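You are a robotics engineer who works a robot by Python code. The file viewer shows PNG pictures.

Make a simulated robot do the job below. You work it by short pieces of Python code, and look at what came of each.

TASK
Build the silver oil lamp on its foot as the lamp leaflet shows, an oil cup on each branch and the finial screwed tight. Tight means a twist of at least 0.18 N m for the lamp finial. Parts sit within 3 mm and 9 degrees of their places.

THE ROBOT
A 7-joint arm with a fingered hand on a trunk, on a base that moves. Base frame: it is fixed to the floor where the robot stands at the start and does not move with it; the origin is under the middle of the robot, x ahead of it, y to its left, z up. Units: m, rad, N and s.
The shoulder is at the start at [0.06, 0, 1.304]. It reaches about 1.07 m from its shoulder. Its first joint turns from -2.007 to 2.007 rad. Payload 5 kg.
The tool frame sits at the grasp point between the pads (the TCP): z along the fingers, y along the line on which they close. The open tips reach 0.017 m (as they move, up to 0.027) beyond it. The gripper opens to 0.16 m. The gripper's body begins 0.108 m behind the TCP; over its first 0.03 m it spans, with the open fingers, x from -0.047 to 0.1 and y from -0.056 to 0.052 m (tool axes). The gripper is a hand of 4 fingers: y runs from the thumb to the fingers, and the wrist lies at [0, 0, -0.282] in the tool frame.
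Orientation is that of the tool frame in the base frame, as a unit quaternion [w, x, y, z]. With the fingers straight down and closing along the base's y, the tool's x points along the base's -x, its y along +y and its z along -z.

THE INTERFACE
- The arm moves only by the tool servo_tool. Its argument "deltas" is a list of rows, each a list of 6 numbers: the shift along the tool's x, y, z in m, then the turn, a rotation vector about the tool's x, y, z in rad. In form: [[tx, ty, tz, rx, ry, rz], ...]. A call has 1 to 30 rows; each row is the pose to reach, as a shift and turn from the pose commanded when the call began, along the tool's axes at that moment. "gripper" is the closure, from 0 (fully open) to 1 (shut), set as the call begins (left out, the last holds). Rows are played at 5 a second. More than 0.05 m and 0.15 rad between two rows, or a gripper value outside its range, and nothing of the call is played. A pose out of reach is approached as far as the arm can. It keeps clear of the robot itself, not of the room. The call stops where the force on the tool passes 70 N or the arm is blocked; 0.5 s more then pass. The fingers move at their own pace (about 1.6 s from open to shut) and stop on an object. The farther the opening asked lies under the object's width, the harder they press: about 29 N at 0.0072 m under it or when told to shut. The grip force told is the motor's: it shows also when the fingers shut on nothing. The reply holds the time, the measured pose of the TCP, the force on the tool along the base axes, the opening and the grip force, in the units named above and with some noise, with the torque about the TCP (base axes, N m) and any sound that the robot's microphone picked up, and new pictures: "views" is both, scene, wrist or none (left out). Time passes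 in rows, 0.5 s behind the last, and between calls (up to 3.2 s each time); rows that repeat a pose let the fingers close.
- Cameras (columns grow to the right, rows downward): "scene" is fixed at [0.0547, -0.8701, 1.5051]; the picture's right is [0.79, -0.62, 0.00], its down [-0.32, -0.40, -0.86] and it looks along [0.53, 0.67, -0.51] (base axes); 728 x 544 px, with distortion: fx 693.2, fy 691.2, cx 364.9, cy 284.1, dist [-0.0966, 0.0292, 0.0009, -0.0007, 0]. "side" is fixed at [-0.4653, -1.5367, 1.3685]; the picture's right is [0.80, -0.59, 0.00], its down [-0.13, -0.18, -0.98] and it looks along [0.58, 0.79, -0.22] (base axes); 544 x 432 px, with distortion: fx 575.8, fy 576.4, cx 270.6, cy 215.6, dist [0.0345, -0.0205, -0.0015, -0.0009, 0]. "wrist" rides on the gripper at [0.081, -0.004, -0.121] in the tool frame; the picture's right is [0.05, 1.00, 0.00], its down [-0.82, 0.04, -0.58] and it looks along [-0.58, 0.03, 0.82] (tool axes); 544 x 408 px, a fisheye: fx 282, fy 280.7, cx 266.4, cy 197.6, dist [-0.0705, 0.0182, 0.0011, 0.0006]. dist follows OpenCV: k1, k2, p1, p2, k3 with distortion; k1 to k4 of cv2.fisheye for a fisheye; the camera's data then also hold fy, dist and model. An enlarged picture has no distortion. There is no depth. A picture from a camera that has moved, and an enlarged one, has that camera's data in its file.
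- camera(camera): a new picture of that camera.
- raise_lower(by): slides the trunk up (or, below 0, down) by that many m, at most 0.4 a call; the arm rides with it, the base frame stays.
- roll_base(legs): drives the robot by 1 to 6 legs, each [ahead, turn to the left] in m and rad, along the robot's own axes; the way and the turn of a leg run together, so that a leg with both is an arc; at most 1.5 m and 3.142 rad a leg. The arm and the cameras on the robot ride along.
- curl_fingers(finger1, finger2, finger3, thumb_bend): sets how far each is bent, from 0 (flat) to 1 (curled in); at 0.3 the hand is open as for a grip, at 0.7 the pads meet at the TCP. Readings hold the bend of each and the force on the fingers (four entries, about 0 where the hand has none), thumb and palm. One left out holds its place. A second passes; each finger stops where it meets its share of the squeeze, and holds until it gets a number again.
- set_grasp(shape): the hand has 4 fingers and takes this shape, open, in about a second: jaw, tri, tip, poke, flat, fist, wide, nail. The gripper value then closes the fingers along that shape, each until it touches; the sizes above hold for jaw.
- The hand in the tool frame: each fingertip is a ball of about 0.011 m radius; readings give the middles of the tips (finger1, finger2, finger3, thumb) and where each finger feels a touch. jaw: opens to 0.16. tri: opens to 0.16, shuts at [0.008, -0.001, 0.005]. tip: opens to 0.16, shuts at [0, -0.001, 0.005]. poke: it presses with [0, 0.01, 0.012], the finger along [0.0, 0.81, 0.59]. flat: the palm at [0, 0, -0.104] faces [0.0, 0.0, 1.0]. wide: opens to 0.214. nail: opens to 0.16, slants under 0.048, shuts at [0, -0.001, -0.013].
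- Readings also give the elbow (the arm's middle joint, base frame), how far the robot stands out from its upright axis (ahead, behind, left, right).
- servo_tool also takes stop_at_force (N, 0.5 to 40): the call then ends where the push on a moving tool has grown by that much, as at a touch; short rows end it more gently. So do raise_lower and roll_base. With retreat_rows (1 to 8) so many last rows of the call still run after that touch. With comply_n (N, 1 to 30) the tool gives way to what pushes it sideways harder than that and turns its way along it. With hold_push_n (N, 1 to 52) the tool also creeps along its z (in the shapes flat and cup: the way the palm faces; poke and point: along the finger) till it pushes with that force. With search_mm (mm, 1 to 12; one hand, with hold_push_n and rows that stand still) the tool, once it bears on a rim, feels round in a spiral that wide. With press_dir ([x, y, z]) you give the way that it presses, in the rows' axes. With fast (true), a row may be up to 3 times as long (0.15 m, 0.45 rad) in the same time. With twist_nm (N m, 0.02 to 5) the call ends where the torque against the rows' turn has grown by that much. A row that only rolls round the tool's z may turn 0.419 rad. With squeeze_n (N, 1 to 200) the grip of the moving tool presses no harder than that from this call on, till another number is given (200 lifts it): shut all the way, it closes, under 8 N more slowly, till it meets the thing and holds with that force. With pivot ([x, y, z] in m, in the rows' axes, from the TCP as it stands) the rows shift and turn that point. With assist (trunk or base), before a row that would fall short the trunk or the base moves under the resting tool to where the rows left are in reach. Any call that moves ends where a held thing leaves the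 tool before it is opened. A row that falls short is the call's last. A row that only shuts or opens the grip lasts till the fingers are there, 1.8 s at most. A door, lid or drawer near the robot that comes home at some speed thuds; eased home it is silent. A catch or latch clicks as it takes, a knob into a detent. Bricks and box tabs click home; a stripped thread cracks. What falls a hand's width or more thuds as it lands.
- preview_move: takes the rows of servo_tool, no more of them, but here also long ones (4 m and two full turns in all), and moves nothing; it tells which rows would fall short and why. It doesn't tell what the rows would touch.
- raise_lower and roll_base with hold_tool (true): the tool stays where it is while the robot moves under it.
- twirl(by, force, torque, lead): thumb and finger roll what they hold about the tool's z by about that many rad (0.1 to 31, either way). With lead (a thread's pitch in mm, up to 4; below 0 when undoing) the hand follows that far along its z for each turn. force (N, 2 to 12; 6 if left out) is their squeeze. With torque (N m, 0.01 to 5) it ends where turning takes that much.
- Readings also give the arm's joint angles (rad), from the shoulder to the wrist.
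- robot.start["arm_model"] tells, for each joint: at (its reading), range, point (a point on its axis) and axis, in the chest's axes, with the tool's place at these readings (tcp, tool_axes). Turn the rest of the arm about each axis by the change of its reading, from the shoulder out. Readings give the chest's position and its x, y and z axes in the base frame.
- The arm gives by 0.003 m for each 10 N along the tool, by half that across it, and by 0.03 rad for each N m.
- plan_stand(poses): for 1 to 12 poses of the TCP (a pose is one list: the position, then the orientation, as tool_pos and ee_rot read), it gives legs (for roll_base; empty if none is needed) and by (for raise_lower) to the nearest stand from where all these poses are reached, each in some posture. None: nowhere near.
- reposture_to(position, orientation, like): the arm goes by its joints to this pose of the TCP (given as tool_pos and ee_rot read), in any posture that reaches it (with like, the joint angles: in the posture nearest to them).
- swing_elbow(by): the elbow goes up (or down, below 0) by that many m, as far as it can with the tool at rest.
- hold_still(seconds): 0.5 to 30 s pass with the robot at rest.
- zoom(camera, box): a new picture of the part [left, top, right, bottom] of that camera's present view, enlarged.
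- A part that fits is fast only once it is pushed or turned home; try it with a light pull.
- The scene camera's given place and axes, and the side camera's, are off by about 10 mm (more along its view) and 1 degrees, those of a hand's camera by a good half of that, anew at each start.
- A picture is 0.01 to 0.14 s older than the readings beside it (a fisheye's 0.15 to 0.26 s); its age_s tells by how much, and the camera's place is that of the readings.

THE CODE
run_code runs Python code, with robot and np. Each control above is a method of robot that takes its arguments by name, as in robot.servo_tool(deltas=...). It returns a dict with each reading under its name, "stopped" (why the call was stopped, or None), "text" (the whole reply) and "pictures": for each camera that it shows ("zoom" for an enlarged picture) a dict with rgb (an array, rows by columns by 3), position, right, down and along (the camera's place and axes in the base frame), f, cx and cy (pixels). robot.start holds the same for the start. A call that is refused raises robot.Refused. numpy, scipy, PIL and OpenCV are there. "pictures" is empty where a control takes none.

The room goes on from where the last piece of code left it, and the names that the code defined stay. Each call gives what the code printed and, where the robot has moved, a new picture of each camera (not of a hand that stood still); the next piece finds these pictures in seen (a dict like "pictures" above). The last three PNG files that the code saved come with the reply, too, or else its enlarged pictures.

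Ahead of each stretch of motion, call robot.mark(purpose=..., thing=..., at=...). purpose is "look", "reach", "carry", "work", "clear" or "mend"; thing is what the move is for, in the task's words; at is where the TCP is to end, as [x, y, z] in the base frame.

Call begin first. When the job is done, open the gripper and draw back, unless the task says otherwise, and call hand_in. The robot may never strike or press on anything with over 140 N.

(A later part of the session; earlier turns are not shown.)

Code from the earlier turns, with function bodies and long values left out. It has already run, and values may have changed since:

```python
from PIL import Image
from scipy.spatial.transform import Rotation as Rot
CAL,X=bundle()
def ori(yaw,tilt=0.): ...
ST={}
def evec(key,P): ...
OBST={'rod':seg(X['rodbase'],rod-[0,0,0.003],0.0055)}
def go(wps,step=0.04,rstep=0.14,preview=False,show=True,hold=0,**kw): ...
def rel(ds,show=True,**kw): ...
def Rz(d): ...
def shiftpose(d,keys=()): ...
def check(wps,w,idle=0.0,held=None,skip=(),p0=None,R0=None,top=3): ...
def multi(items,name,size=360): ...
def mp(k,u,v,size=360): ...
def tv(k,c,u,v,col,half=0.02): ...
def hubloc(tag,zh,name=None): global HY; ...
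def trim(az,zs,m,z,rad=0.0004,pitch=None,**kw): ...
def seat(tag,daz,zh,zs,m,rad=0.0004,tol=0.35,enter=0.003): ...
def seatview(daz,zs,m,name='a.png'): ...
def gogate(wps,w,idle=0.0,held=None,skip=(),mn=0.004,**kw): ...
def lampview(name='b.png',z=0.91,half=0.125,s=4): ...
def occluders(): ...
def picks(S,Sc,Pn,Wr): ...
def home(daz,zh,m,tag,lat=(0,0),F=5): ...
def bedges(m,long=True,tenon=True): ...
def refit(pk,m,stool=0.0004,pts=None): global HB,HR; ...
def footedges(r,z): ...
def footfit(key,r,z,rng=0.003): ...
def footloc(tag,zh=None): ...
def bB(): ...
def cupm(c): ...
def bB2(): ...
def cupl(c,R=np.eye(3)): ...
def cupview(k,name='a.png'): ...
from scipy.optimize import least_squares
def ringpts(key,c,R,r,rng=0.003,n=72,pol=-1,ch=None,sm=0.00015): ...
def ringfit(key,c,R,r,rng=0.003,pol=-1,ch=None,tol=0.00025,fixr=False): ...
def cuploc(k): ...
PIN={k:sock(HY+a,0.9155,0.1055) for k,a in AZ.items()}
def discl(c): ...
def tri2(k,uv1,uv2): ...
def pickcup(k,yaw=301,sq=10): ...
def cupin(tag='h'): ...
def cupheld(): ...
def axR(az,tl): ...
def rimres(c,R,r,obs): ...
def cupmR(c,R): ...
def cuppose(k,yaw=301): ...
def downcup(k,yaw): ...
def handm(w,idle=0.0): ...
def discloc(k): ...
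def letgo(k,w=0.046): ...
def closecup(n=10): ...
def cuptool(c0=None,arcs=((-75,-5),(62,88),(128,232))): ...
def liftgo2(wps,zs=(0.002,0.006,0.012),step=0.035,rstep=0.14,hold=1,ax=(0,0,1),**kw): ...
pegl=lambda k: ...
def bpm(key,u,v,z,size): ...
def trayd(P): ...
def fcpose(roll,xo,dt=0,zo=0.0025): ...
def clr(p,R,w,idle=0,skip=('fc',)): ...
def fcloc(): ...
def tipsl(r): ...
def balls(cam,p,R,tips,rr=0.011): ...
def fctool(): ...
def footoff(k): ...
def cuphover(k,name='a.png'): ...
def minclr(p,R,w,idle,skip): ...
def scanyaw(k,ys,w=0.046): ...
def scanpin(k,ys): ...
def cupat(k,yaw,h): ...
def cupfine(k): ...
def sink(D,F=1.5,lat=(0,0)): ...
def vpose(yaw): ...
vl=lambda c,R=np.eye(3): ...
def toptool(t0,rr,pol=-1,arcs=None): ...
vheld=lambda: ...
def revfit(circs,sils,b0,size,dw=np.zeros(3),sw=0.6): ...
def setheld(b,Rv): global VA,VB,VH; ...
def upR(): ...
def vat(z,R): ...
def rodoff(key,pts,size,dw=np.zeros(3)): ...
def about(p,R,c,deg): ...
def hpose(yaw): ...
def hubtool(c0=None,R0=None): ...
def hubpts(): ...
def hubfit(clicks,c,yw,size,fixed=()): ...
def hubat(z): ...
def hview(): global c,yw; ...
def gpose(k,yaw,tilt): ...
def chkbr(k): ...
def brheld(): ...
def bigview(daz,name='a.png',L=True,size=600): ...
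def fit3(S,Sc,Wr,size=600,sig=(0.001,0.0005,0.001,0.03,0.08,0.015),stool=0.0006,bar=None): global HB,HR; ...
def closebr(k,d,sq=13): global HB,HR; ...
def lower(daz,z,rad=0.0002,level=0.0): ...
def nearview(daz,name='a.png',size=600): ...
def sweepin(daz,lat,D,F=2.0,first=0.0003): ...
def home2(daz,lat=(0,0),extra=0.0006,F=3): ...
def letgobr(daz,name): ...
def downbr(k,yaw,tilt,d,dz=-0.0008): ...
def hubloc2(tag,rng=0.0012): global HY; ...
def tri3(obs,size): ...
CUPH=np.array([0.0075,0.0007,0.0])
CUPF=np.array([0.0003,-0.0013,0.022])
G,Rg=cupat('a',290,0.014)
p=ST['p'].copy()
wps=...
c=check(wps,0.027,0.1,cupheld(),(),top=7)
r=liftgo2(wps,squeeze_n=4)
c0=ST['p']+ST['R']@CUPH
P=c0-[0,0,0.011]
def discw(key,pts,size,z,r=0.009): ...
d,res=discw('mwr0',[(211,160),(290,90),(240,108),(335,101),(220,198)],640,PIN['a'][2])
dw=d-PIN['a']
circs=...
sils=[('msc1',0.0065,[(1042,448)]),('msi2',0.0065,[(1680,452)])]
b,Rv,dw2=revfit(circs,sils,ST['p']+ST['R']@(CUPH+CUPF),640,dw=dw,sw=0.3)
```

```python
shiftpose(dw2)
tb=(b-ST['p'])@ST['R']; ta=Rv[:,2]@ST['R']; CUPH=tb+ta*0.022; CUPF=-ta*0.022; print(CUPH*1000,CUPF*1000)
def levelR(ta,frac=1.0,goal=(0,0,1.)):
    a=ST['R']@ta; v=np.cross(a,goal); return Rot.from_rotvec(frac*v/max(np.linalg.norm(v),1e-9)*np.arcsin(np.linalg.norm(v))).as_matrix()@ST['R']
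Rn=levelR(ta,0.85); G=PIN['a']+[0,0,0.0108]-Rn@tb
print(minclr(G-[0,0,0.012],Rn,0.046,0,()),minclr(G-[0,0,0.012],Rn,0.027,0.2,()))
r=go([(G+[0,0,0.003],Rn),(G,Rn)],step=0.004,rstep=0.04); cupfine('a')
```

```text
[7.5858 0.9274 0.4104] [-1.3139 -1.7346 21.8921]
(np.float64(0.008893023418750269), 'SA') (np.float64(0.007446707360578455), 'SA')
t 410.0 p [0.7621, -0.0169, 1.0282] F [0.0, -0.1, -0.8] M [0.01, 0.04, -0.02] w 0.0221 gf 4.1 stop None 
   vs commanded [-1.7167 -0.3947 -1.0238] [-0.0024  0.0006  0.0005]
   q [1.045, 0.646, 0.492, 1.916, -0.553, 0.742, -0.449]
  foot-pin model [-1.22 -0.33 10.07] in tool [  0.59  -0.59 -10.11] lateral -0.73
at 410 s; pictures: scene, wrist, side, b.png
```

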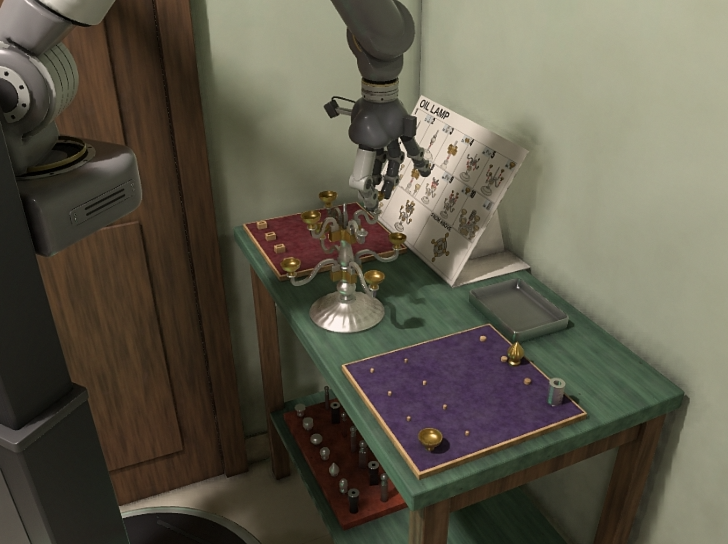

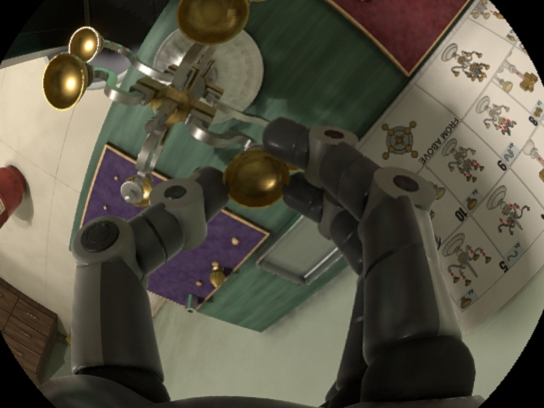

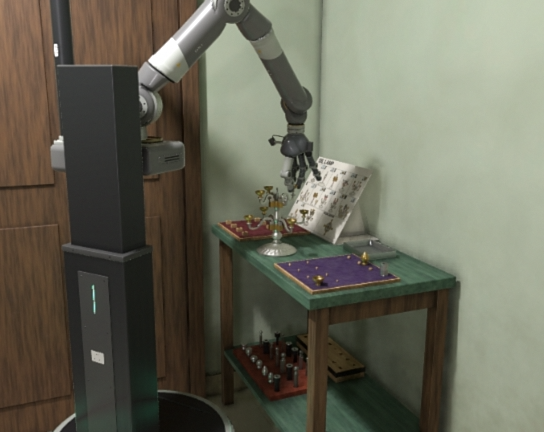

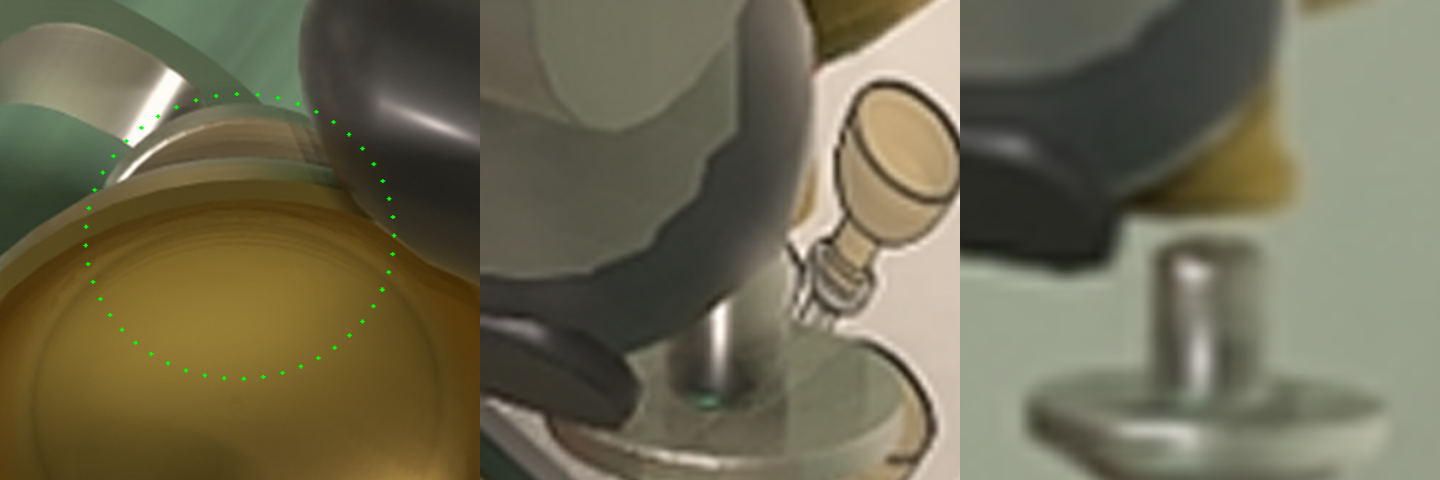

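```python
d,res=discw('mwr0',[(121,182),(150,147),(200,124),(250,118),(310,127)],480,PIN['a'][2]); dw=d-PIN['a']; print(dw*1000,res)
o=footoff('a')-dw; e=evec('msc1',PIN['a']); print('foot-pin',o*1000,'lat',o@e*1000,'depth',o@np.cross([0,0,1.],e)*1000)
```

```text
[ 0.9502 -1.1094  0.    ] [-0.09  0.14  0.   -0.1   0.04]
foot-pin [-2.169   0.7785 10.067 ] lat -2.171399218395686 depth -0.7716098768988852
at 410 s; pictures: none, as the robot has not moved
```

```python
shiftpose(dw)
r=rel([[0.0012,-0.0004,0],[0.0021,-0.0007,-0.0003]]); cupfine('a')
```

```text
t 410.6 p [0.7629, -0.0172, 1.0284] F [0.4, -0.2, -0.5] M [-0.01, -0.02, -0.01] w 0.0221 gf 4.0 stop None 
   vs commanded [-0.3671 -0.2057  0.0385] [-0.001   0.0004  0.0004]
  foot-pin model [-0.27 -0.05  9.78] in tool [ 0.51  0.37 -9.76] lateral -0.18
at 411 s; pictures: scene, wrist, side, b.png
```

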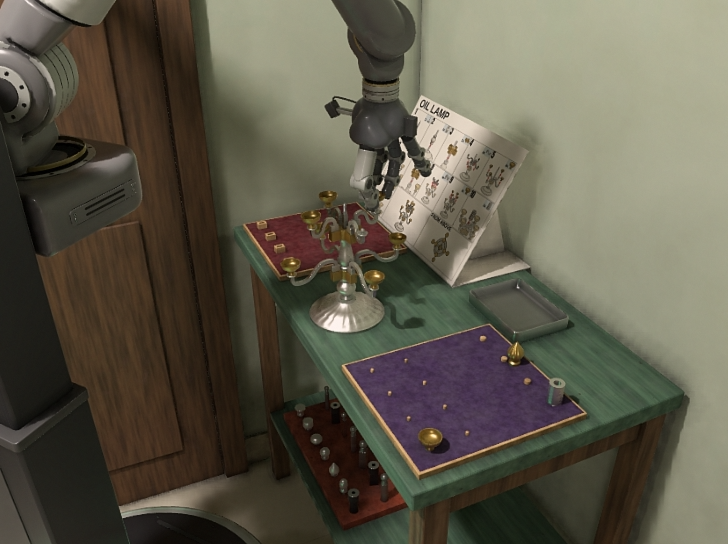

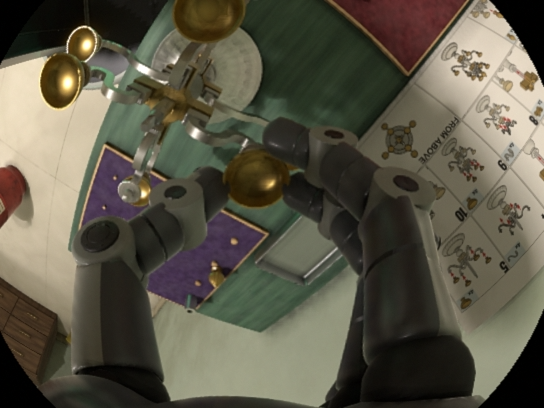

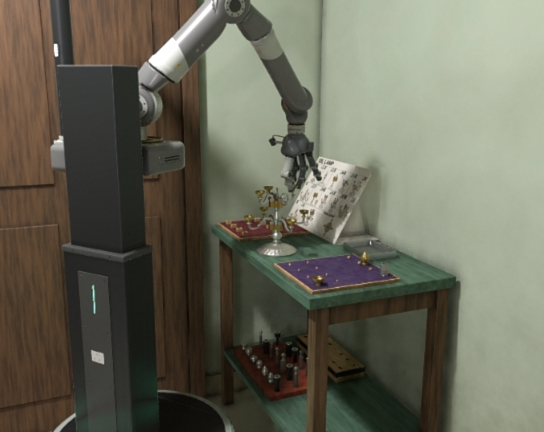

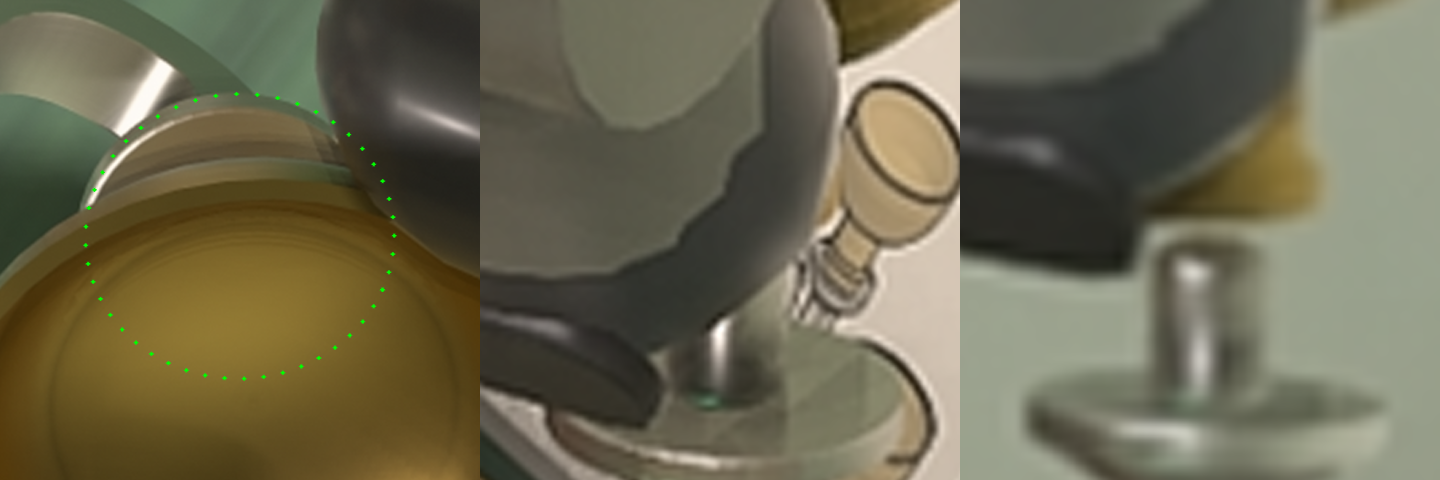

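```python
shiftpose(np.array([0.0003,-0.0009,0]))
r=sink(0.0112,lat=(0.45,-0.65)); print(r['finger forces']); cupfine('a')
```

```text
t 413.1 p [0.7649, -0.0179, 1.0156] F [-0.1, -0.1, 0.1] M [0.01, 0.04, 0.03] w 0.022 gf 3.0 stop None 
   vs commanded [ 0.6949 -2.0186 -1.887 ] [-0.0003 -0.0016 -0.0001]
[0.7, 1.3, 0.0, 0.0, 1.7, 0.0]
  foot-pin model [ 0.27 -0.81 -2.37] in tool [-0.97 -0.18  2.32] lateral 0.72
at 413 s; pictures: scene, wrist, side, b.png
```

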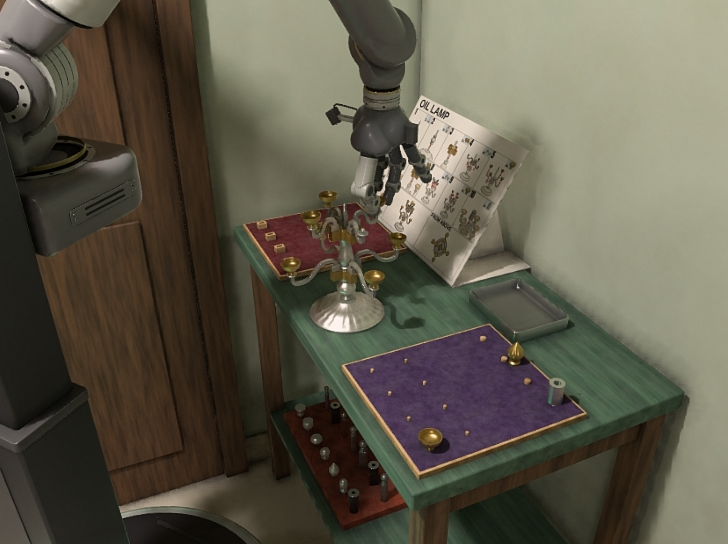

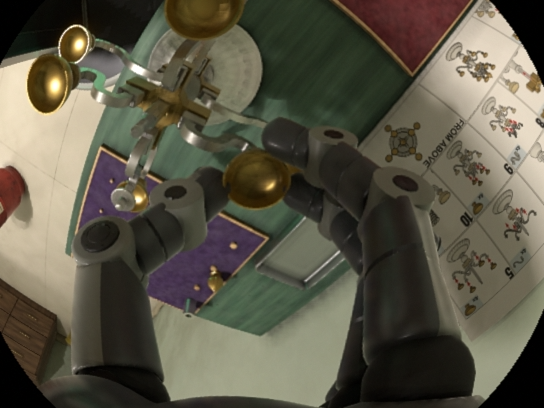

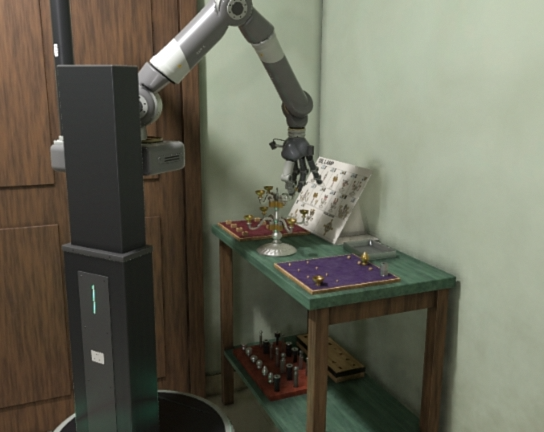

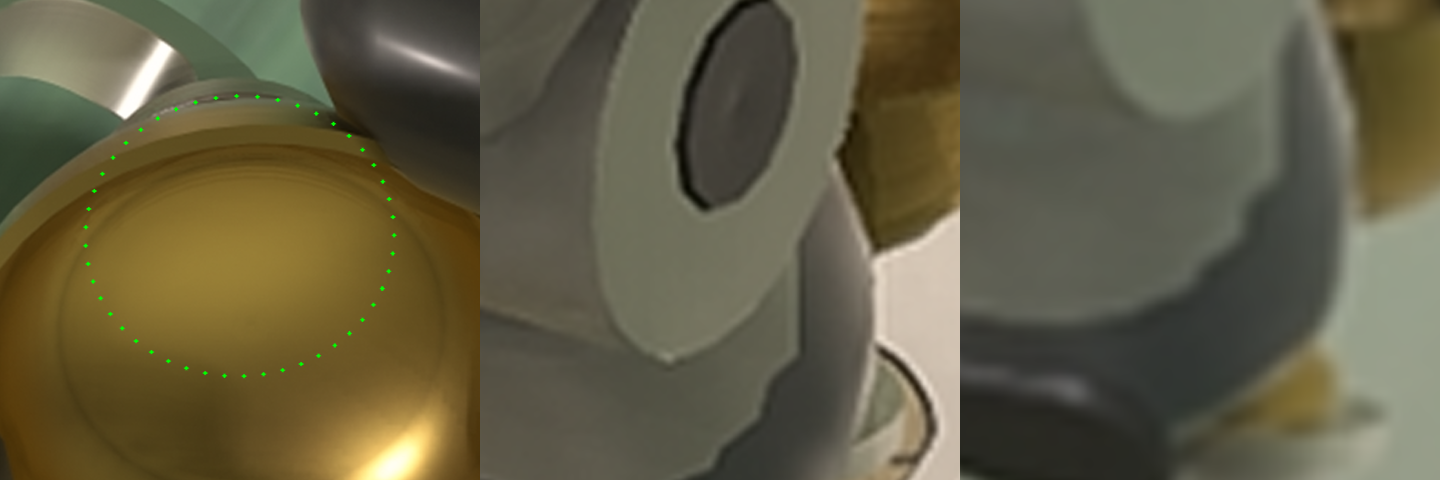

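```python
r=letgo('a')
CUPF=np.array([0,0,0.022]); CUPH=np.array([0.009,-0.001,0.0])
scanpin('d',range(200,250,5)); scanyaw('c7',range(210,280,10))
G,Rg=cuppose('c7',245); H=G+[0,0,0.028]; p=ST['p'].copy()
wps=[(p+[0,0,0.02],ST['R']),(p+[-0.003,-0.005,0.046],ori(288)),(np.array([0.74,-0.07,1.07]),ori(280)),(np.array([0.67,-0.19,1.04]),ori(265)),(np.array([H[0]+0.012,H[1]+0.025,0.93]),ori(249)),(H+[0,0,0.02],Rg),(H,Rg)]
robot.mark(purpose='reach',thing='oil cup',at=[float(a) for a in G])
r=gogate(wps,0.046,0.0,skip=('Ka',),mn=0.004)
multi([(c,PIN['a']+[0,0,0.012],0.025,cupl(PIN['a']+[0,0,0.022])) for c in ('scene','side')],'b.png',size=400)
c=cuploc('c7'); cupview('c7')
```

```text
t 414.4 p [0.7648, -0.018, 1.0154] F [-0.17, 0.08, 0.11] M [-0.02, -0.01, 0.01] w 0.0467 gf 0.1 stop None 
   vs commanded [ 0.2958 -1.1093 -1.194 ] [ 0.     -0.     -0.0001]
[[0.0301, 0.033, 0.0057], [-0.0002, 0.034, 0.0064], [-0.0303, 0.1231, -0.0144], [-0.0001, -0.035, 0.0039]]
200 6 Kc | 205 5 Kc | 210 5 Kc | 215 6 Kc | 220 8 Kc | 225 10 Kc | 230 12 SD | 235 11 SD | 240 10 SD | 245 8 SD | 
210 113 pegc4 | 220 109 pegc4 | 230 107 pegc4 | 240 104 pegc4 | 250 90 rib | 260 74 rib | 270 66 rib | 
  check: SA 12mm @0.00 [ 0.    -0.036  0.004]; SD 13mm @0.00 [ 0.    -0.056 -0.014]; rod 16mm @0.00 [ 0.    -0.056 -0.014]
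t 418.1 p [0.5673, -0.3729, 0.8658] F [-0.5, -0.2, 1.0] M [-0.03, -0.04, 0.02] w 0.0468 gf 0.1 stop None 
   vs commanded [ 0.2627  1.4585 -0.2506] [ 0.0071 -0.0003  0.0031]
   q [1.517, 0.984, 0.169, 1.724, -0.445, 0.538, -0.408]
  cup c7 seen off by [ 0.26 -0.8   0.  ] r 17.05 n 47
at 418 s; pictures: scene, wrist, side, b.png, a.png
```

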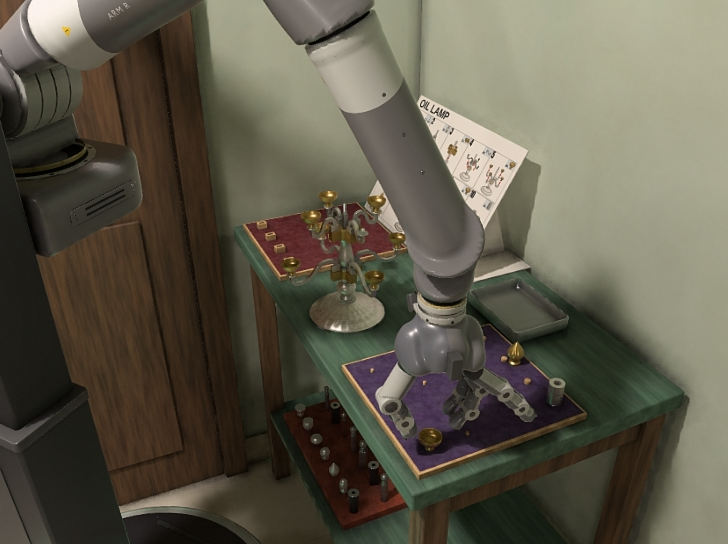

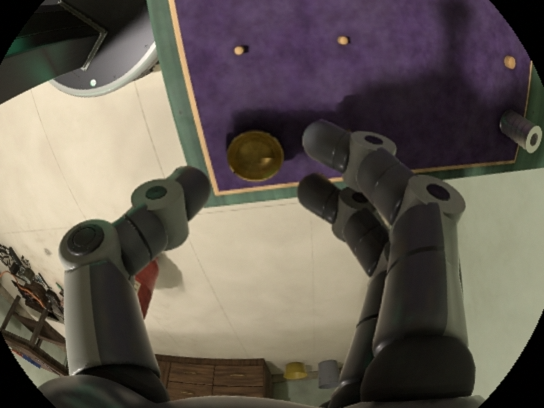

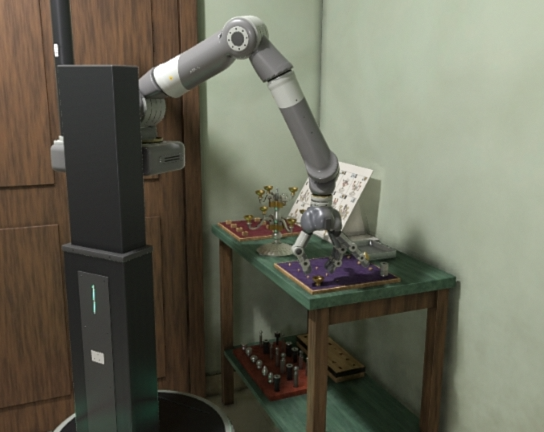

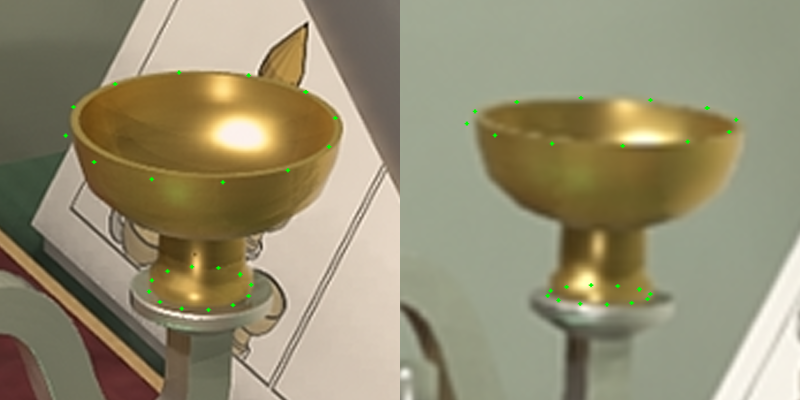

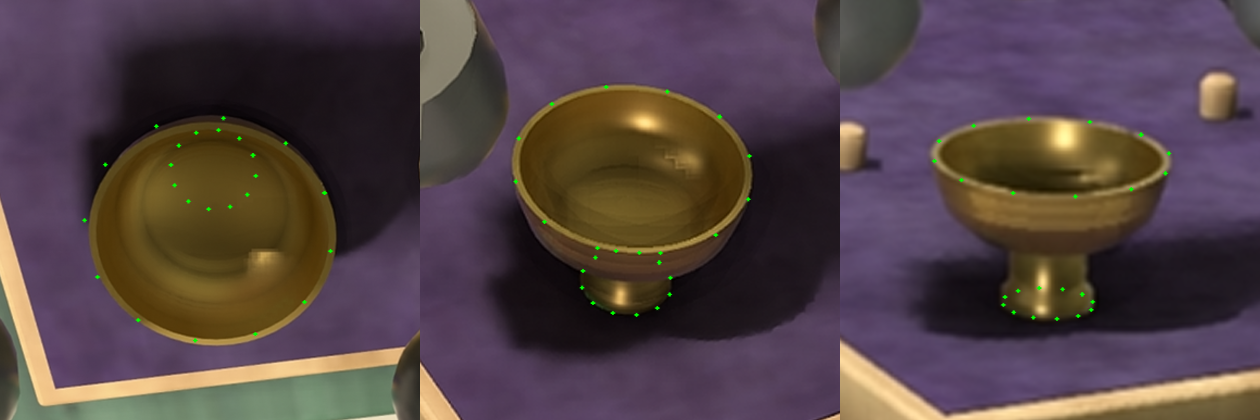

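```python
t,rad=downcup('c7',245)
if abs(t[0]-0.0075)<0.003 and abs(t[1]+0.0015)<0.003:
    r=closecup(); t2,rad=cuptool()
cupview('c7')
```

```text
cup c7 seen off by [ 0.26 -0.8   0.  ] r 17.05 n 47
t 419.5 p [0.5681, -0.3753, 0.8358] F [0.1, -0.3, -0.7] M [0.03, 0.04, 0.02] w 0.0468 gf 0.0 stop None 
   vs commanded [ 0.1838 -1.7124 -0.3678] [-0.001   0.0063 -0.0033]
   q [1.496, 1.049, 0.145, 1.686, -0.442, 0.501, -0.382]
  cup in tool [ 8.   -3.78  2.  ] r 16.92 -> by size [ 7.43 -3.82  2.93] n 68/68
t 422.7 p [0.5679, -0.3757, 0.8355] F [-0.31, -0.05, 0.09] M [-0.04, 0.02, 0.03] w 0.0192 gf 7.6 stop None 
   vs commanded [-0.1775 -0.913  -0.4023] [-0.      0.0002 -0.    ]
[[0.0307, 0.0177, 0.0061], [0.0003, 0.0209, 0.0065], [-0.031, 0.0952, 0.0039], [0.0001, -0.0231, 0.005]] [2.9, 3.2, 0.0, 0.0, 6.6, 0.0] [[0.026, 0.0095, 0.0035], [0.0018, 0.0121, 0.0039], None, [0.0046, -0.0142, 0.0047]]
  cup in tool [ 8.85 -1.37  2.  ] r 17.96 -> by size [12.6  -1.22 -4.15] n 22/68
at 423 s; pictures: scene, wrist, side, a.png
```

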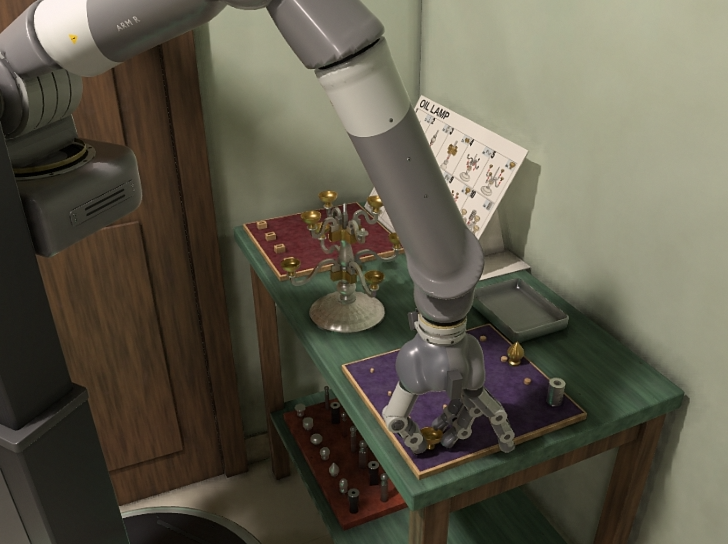

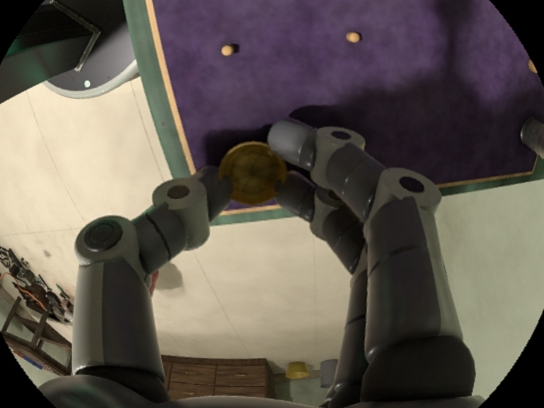

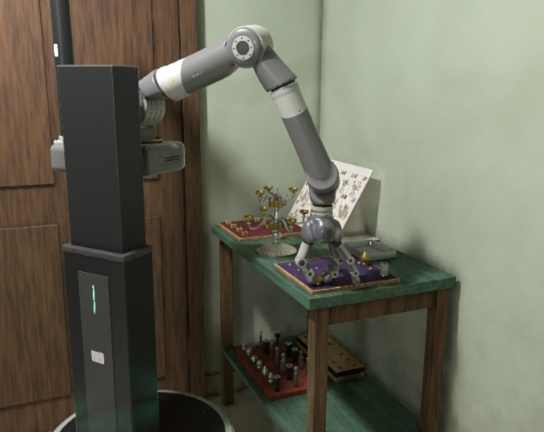

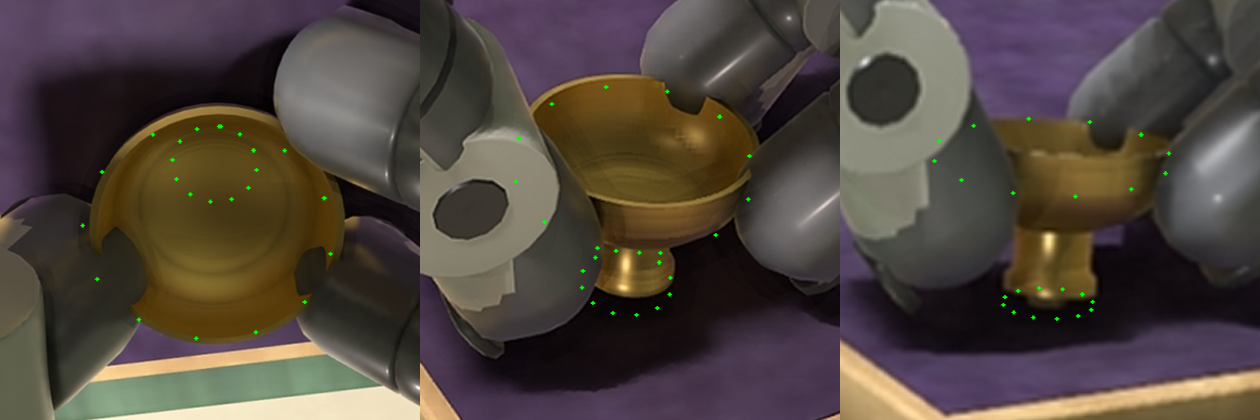

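```python
P=X['c7']-[0,0,0.008]
multi([('wrist',P,0.026,[]),('scene',P,0.024,[]),('side',P,0.024,[])],'a.png',size=640)
im=np.array(Image.open('a.png')).astype(float); Image.fromarray((255*(im/255)**0.7).astype(np.uint8)).save('a.png')
```

```text
at 423 s; pictures: a.png
```

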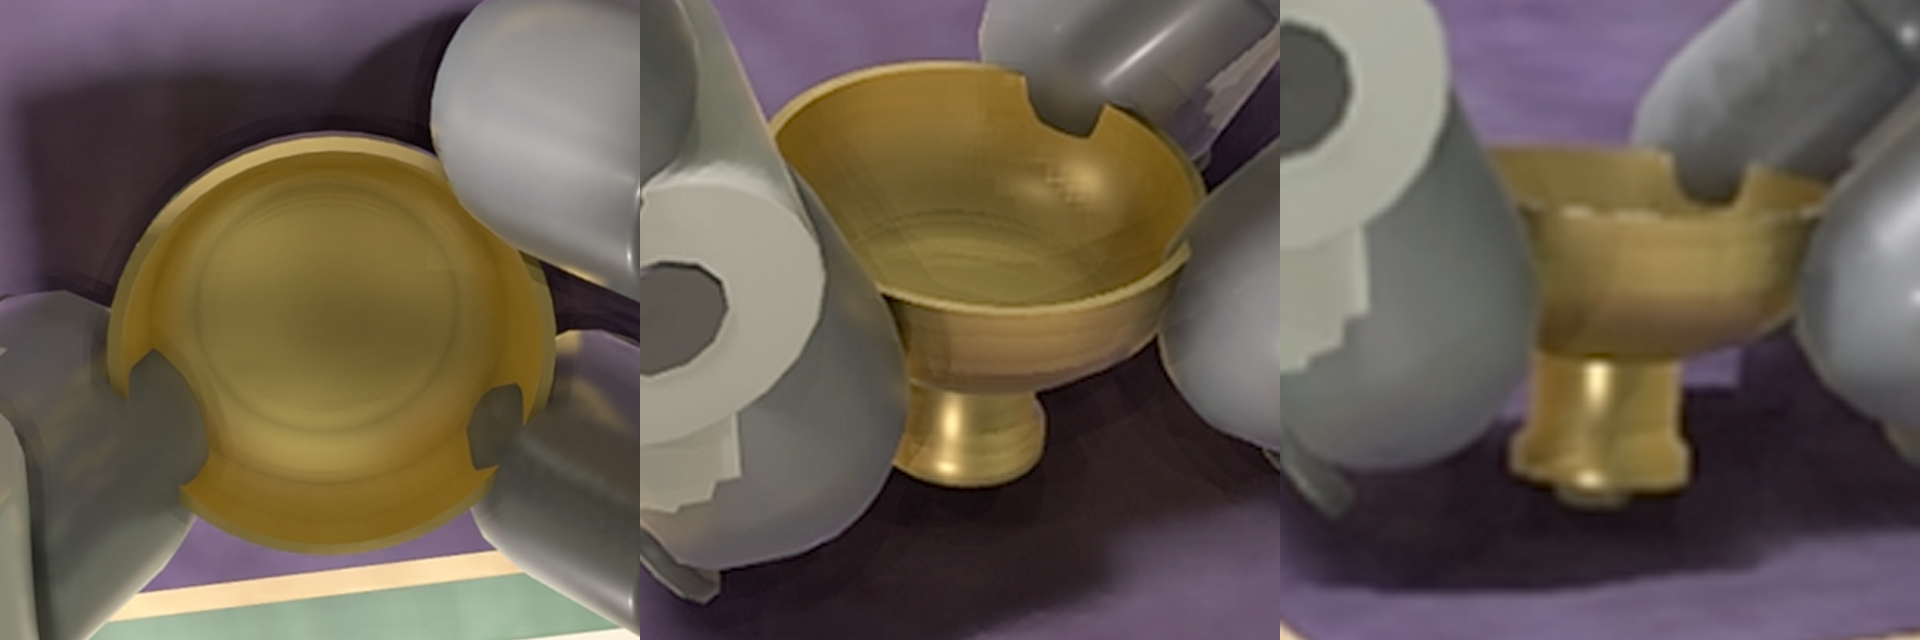

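```python
circs=[('mwr0',0.022,0.017,[(108,350),(335,137),(170,210),(250,154),(420,151),(556,335),(330,554),(220,522),(440,525),(538,262)]),
('msc1',0.022,0.017,[(775,120),(850,74),(940,61),(1010,69),(1150,125),(1203,185),(1150,290),(1080,311),(1000,314),(920,306)]),('msc1',0,0.0065,[(965,489),(920,481),(1020,474)]),
('msi2',0.022,0.017,[(1500,146),(1600,147),(1665,151),(1800,172),(1680,222),(1580,216),(1780,220)]),('msi2',0,0.0065,[(1650,494),(1540,485)])]
sils=[('msc1',0.0065,[(1046,428)]),('msi2',0.0065,[(1692,468),(1511,457)])]
b,Rv,dw2=revfit(circs,sils,X['c7']-[0,0,0.02],640,sw=1.0)
print('axis',Rv[:,2].round(3),'tilt',np.degrees(np.arccos(Rv[2,2])))
tb=(b-(ST['p']-dw2))@ST['R']; ta=Rv[:,2]@ST['R']; print(tb*1000,(tb+ta*0.022)*1000)
```

```text
cost 9.7 x [ 0.43  0.05 -0.25  8.41  5.96 -1.21 -0.91  0.03] sd [0.23 0.21 0.2  0.46 0.34 0.25 0.33 0.51]
axis [0.146 0.103 0.984] tilt 10.311395661904658
[ 7.8586 -2.6593 21.9886] [11.207  -0.84    0.3212]
at 423 s; pictures: none, as the robot has not moved
```

```python
shiftpose(dw2); CUPH=tb+ta*0.022; CUPF=-ta*0.022; OBST.pop('c7',None)
Rl=levelR(ta,0.95)
for dy in (-35,-25,-15,-5):
    Rn=Rz(dy)@Rl; G=PIN['d']-Rn@tb; print(dy,minclr(G,Rn,0.046,0,()),minclr(G,Rn,0.027,0.25,()))
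Rg=Rz(-17)@Rl; G=PIN['d']+[0,0,0.015]-Rg@tb; print(G)
p=ST['p'].copy(); R0=ST['R']
def slerp(Ra,Rb,s): return Rot.from_rotvec(s*Rot.from_matrix(Rb@Ra.T).as_rotvec()).as_matrix()@Ra
wps=[(p+[0.003,0.005,0.07],slerp(R0,Rg,0.15)),(np.array([0.615,-0.26,1.0]),slerp(R0,Rg,0.6)),(np.array([0.66,-0.14,1.058]),Rg),(G+[-0.004,-0.012,0.024],Rg),(G+[0,0,0.010],Rg),(G,Rg)]
c=check(wps,0.027,0.1,cupheld(),(),top=7)
assert c>0.002
robot.mark(purpose='carry',thing='oil cup',at=[float(a) for a in G])
r=liftgo2(wps,squeeze_n=4)
print(r['fingertips'],r['finger forces'])
c0=ST['p']+ST['R']@CUPH; P=c0-[0,0,0.018]
multi([('wrist',c0-[0,0,0.008],0.03,[]),('scene',P,0.028,[]),('side',P,0.028,[])],'a.png',size=640); print(footoff('d')*1000)
```

```text
-35 (np.float64(0.0011846226796799952), 'Kc') (np.float64(0.00993652386327654), 'Kc')
-25 (np.float64(0.005107941947394538), 'Kc') (np.float64(0.011359097033346201), 'SD')
-15 (np.float64(0.012635973180184334), 'Kc') (np.float64(0.011259925649466778), 'SD')
-5 (np.float64(0.01820773887199242), 'SD') (np.float64(0.011422717888276557), 'SD')
[ 0.6838 -0.0715  1.0327]
  check: top 5mm @0.00 [ 0.011 -0.001  0.017]; SD 6mm @0.99 [ 0.011 -0.001  0.017]; Kc 25mm @0.99 [ 0.    -0.046 -0.014]; rod 39mm @0.99 [0.03  0.009 0.005]; SC 43mm @0.99 [ 0.    -0.046 -0.014]; Ka 43mm @0.99 [0.03  0.009 0.005]; hub2 43mm @0.99 [ 0.011 -0.001  0.017]
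t 426.8 p [0.6808, -0.0711, 1.03] F [1.5, -0.1, -0.1] M [-0.06, 0.04, -0.02] w 0.0188 gf 4.0 stop None 
   q [1.096, 0.452, 0.312, 2.211, -0.18, 0.429, 0.311]
[[0.0307, 0.0177, 0.0061], [0.0003, 0.0209, 0.0065], [-0.03, 0.1039, 0.0], [0.0001, -0.0231, 0.005]] [1.9, 2.0, 0.1, 0.1, 3.7, 0.0]
[-3.0602  0.4867 12.6717]
at 427 s; pictures: scene, wrist, side, a.png
```

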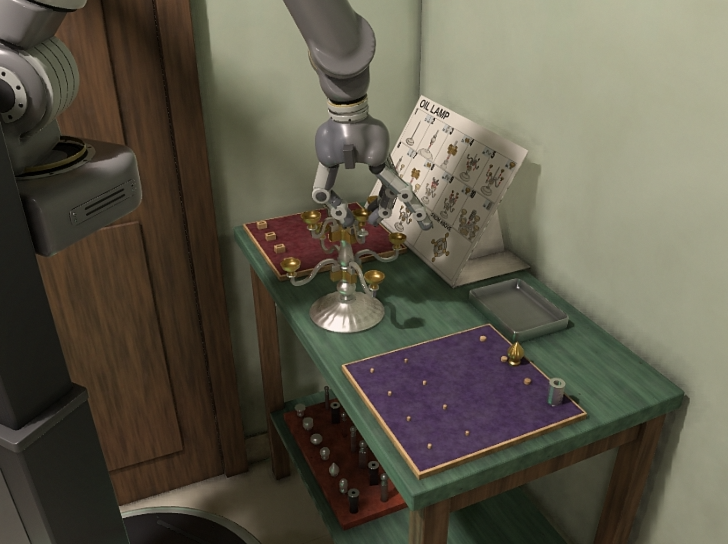

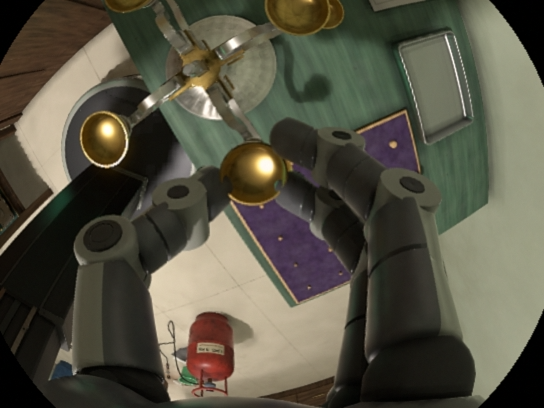

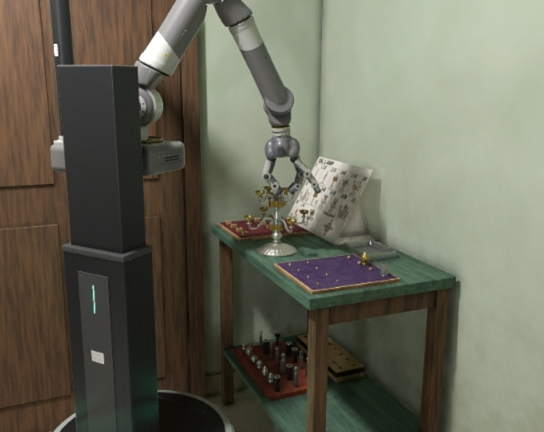

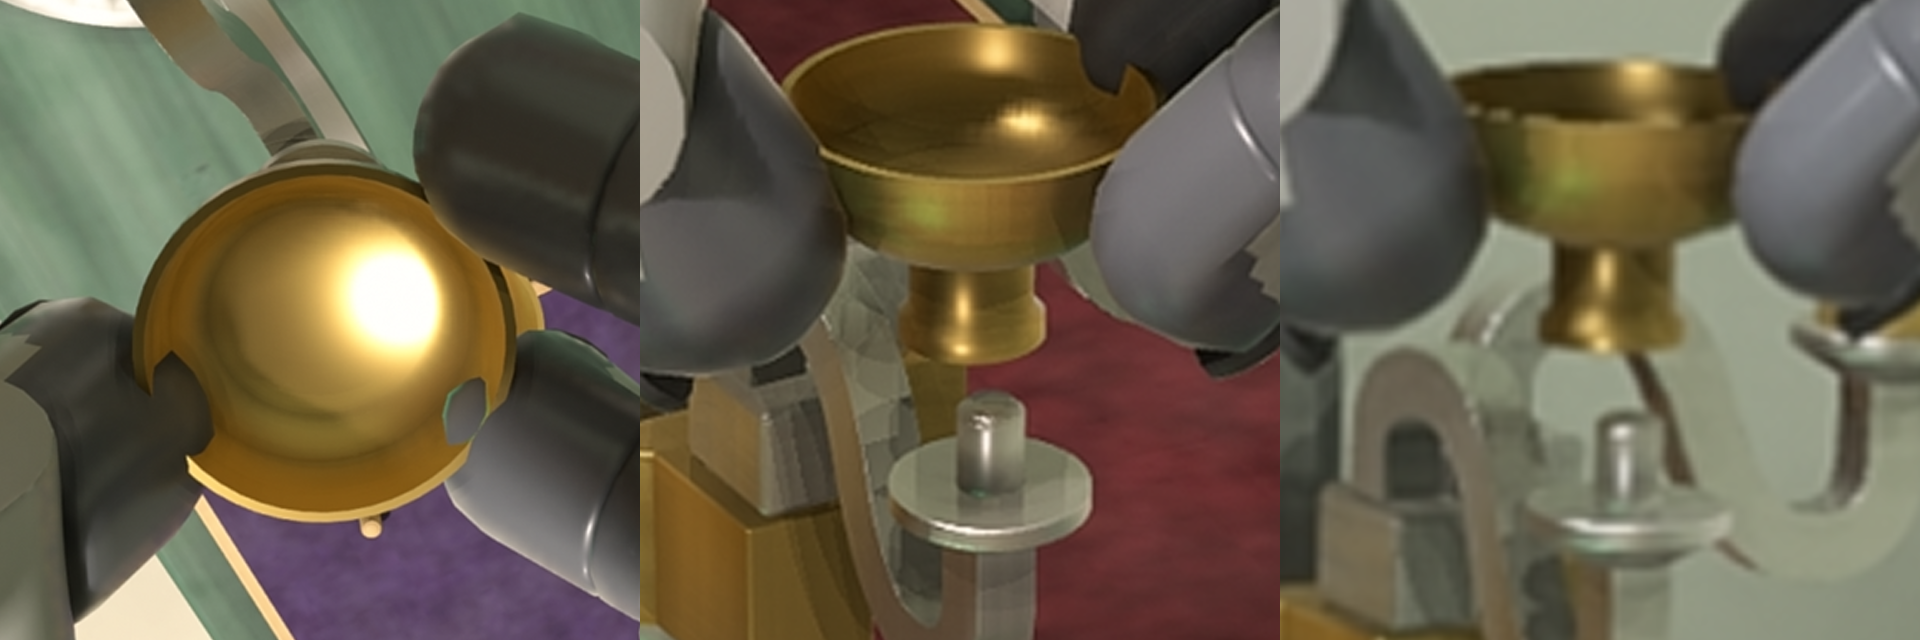

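```python
circs=[('mwr0',0.022,0.017,[(133,340),(325,163),(180,222),(250,176),(400,176),(516,335),(325,522),(220,493),(430,494),(500,265)]),
('msc1',0.022,0.017,[(781,84),(850,39),(970,22),(1060,33),(1160,97),(1090,168),(980,183),(880,176),(825,155)]),('msc1',0,0.0065,[(975,364),(925,355),(1025,355)]),
('msi2',0.022,0.017,[(1460,74),(1530,62),(1620,58),(1710,66),(1600,128),(1500,121),(1700,126)]),('msi2',0,0.0065,[(1612,352),(1570,349),(1660,349)])]
sils=[('msc1',0.0065,[(1047,322),(899,322)]),('msi2',0.0065,[(1686,332),(1538,330)])]
b,Rv,dw2=revfit(circs,sils,ST['p']+ST['R']@(CUPH+CUPF),640,sw=2.0)
print('foot-pin',((b-PIN['d'])*1000).round(2),'axis',Rv[:,2].round(3))
circs=[('msc1',0,0.009,[(888,486),(1093,483),(990,529),(920,518),(1060,516),(940,443),(1045,443)]),('msi2',0,0.009,[(1525,507),(1733,508),(1630,526),(1570,521),(1690,521)])]
sils=[]
bd,Rd,_=revfit(circs,sils,PIN['d'],640,sw=1.0); print('disc',(bd-PIN['d'])*1000,'foot-disc',(b-bd)*1000)
cupfine('d')
```

```text
cost 8.5 x [ 2.41  1.21  1.74  0.22  0.47 -1.84 -0.92 -0.4 ] sd [0.33 0.41 0.2  0.41 0.4  0.36 0.44 0.57]
foot-pin [-0.65  1.69 14.42] axis [0.004 0.008 1.   ]
  cost 0.7 x [ 0.25  0.41 -0.14 -0.62 -0.08  0.    0.    0.  ] sd [0.46 0.57 0.33 1.02 0.92 1.   1.   1.  ]
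disc [ 0.2488  0.4105 -0.1385] foot-disc [-0.9033  1.2813 14.5538]
  foot-pin model [-3.06  0.49 12.67] in tool [  0.2   -1.57 -12.95] lateral -2.71
at 427 s; pictures: b.png
```

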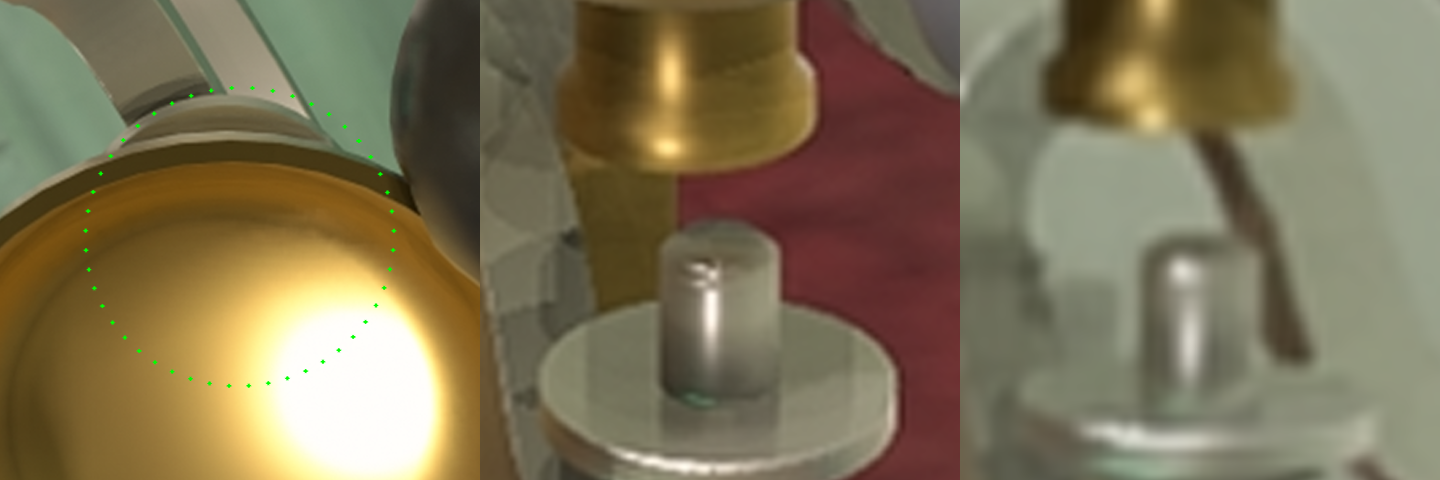

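```python
shiftpose(dw2); PIN['d']=bd.copy()
tb=(b-ST['p'])@ST['R']; ta=Rv[:,2]@ST['R']; CUPH=tb+ta*0.022; CUPF=-ta*0.022
r=rel([[0.0007,-0.0008,-0.0018],[0.0011,-0.0012,-0.0038]]); cupfine('d')
```

```text
t 427.5 p [0.6829, -0.0723, 1.0282] F [-1.1, -1.0, -0.9] M [0.0, 0.0, 0.01] w 0.0188 gf 4.2 stop None 
   vs commanded [-1.3598 -1.4646  1.6642] [-0.0009  0.0004 -0.0021]
  foot-pin model [-0.47 -0.68 11.58] in tool [  0.86   1.04 -11.53] lateral 0.05
at 427 s; pictures: scene, wrist, side, b.png
```

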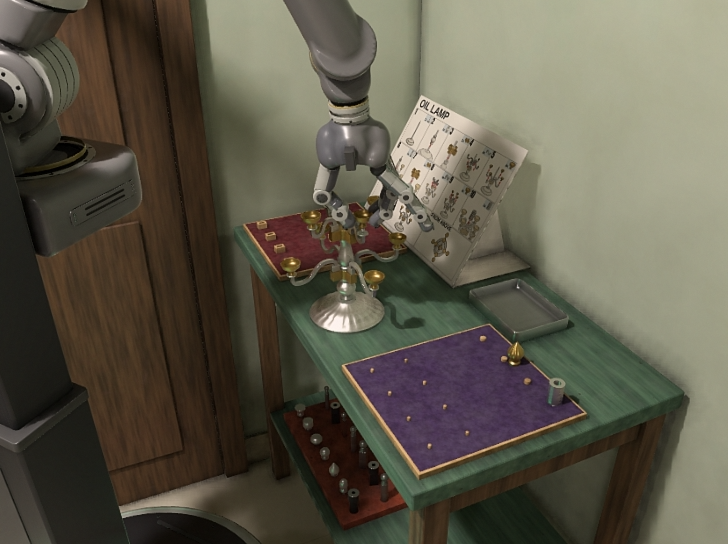

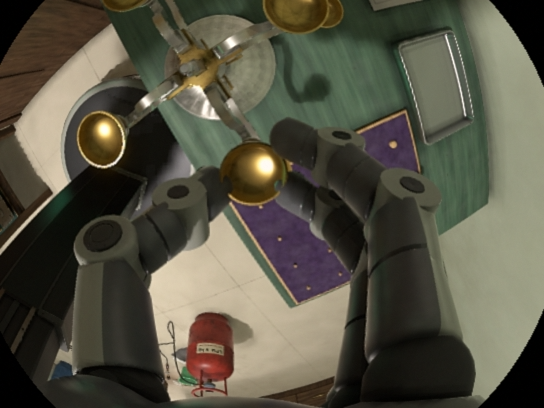

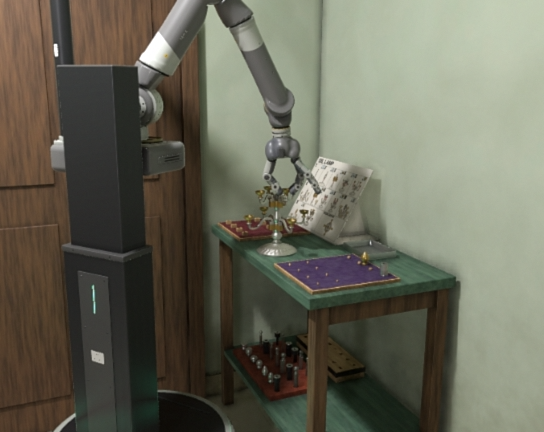

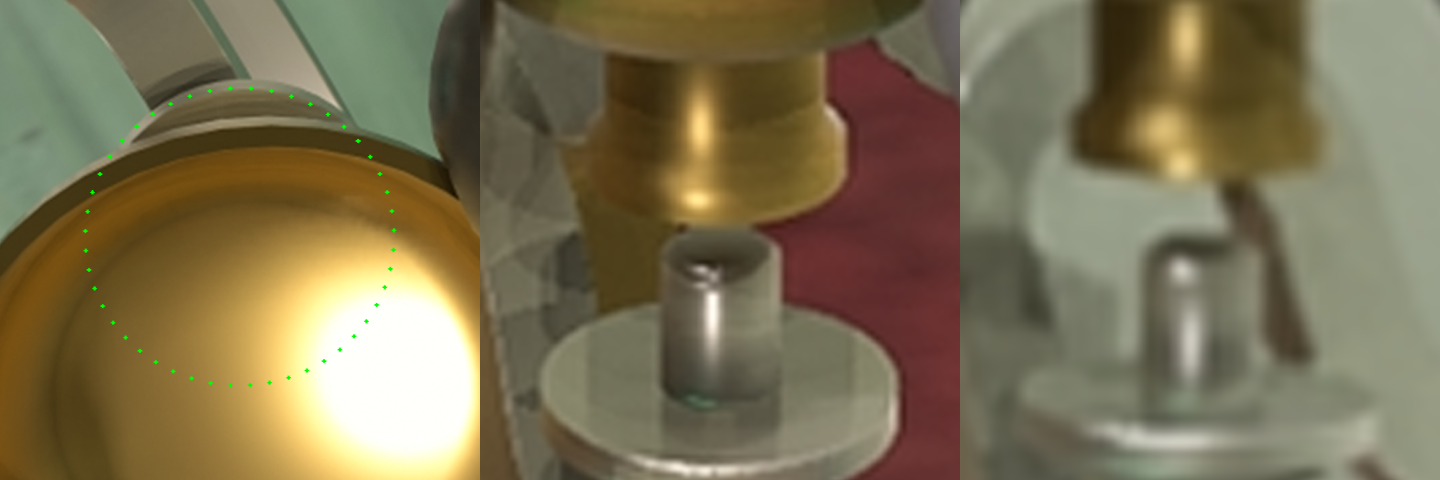

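```python
r=sink(0.0128,lat=(0.6,0.6)); print(r['finger forces']); cupfine('d')
```

```text
t 430.1 p [0.6833, -0.073, 1.0168] F [1.1, 0.1, 0.7] M [0.02, -0.01, 0.0] w 0.0188 gf 4.0 stop None 
   vs commanded [-0.3242 -1.9684  1.9771] [0.0008 0.0013 0.0015]
[1.8, 2.0, 0.0, 0.0, 3.6, 0.0]
  foot-pin model [-0.07 -1.04 -0.24] in tool [-0.85  0.62  0.17] lateral 0.58
at 430 s; pictures: scene, wrist, side, b.png
```

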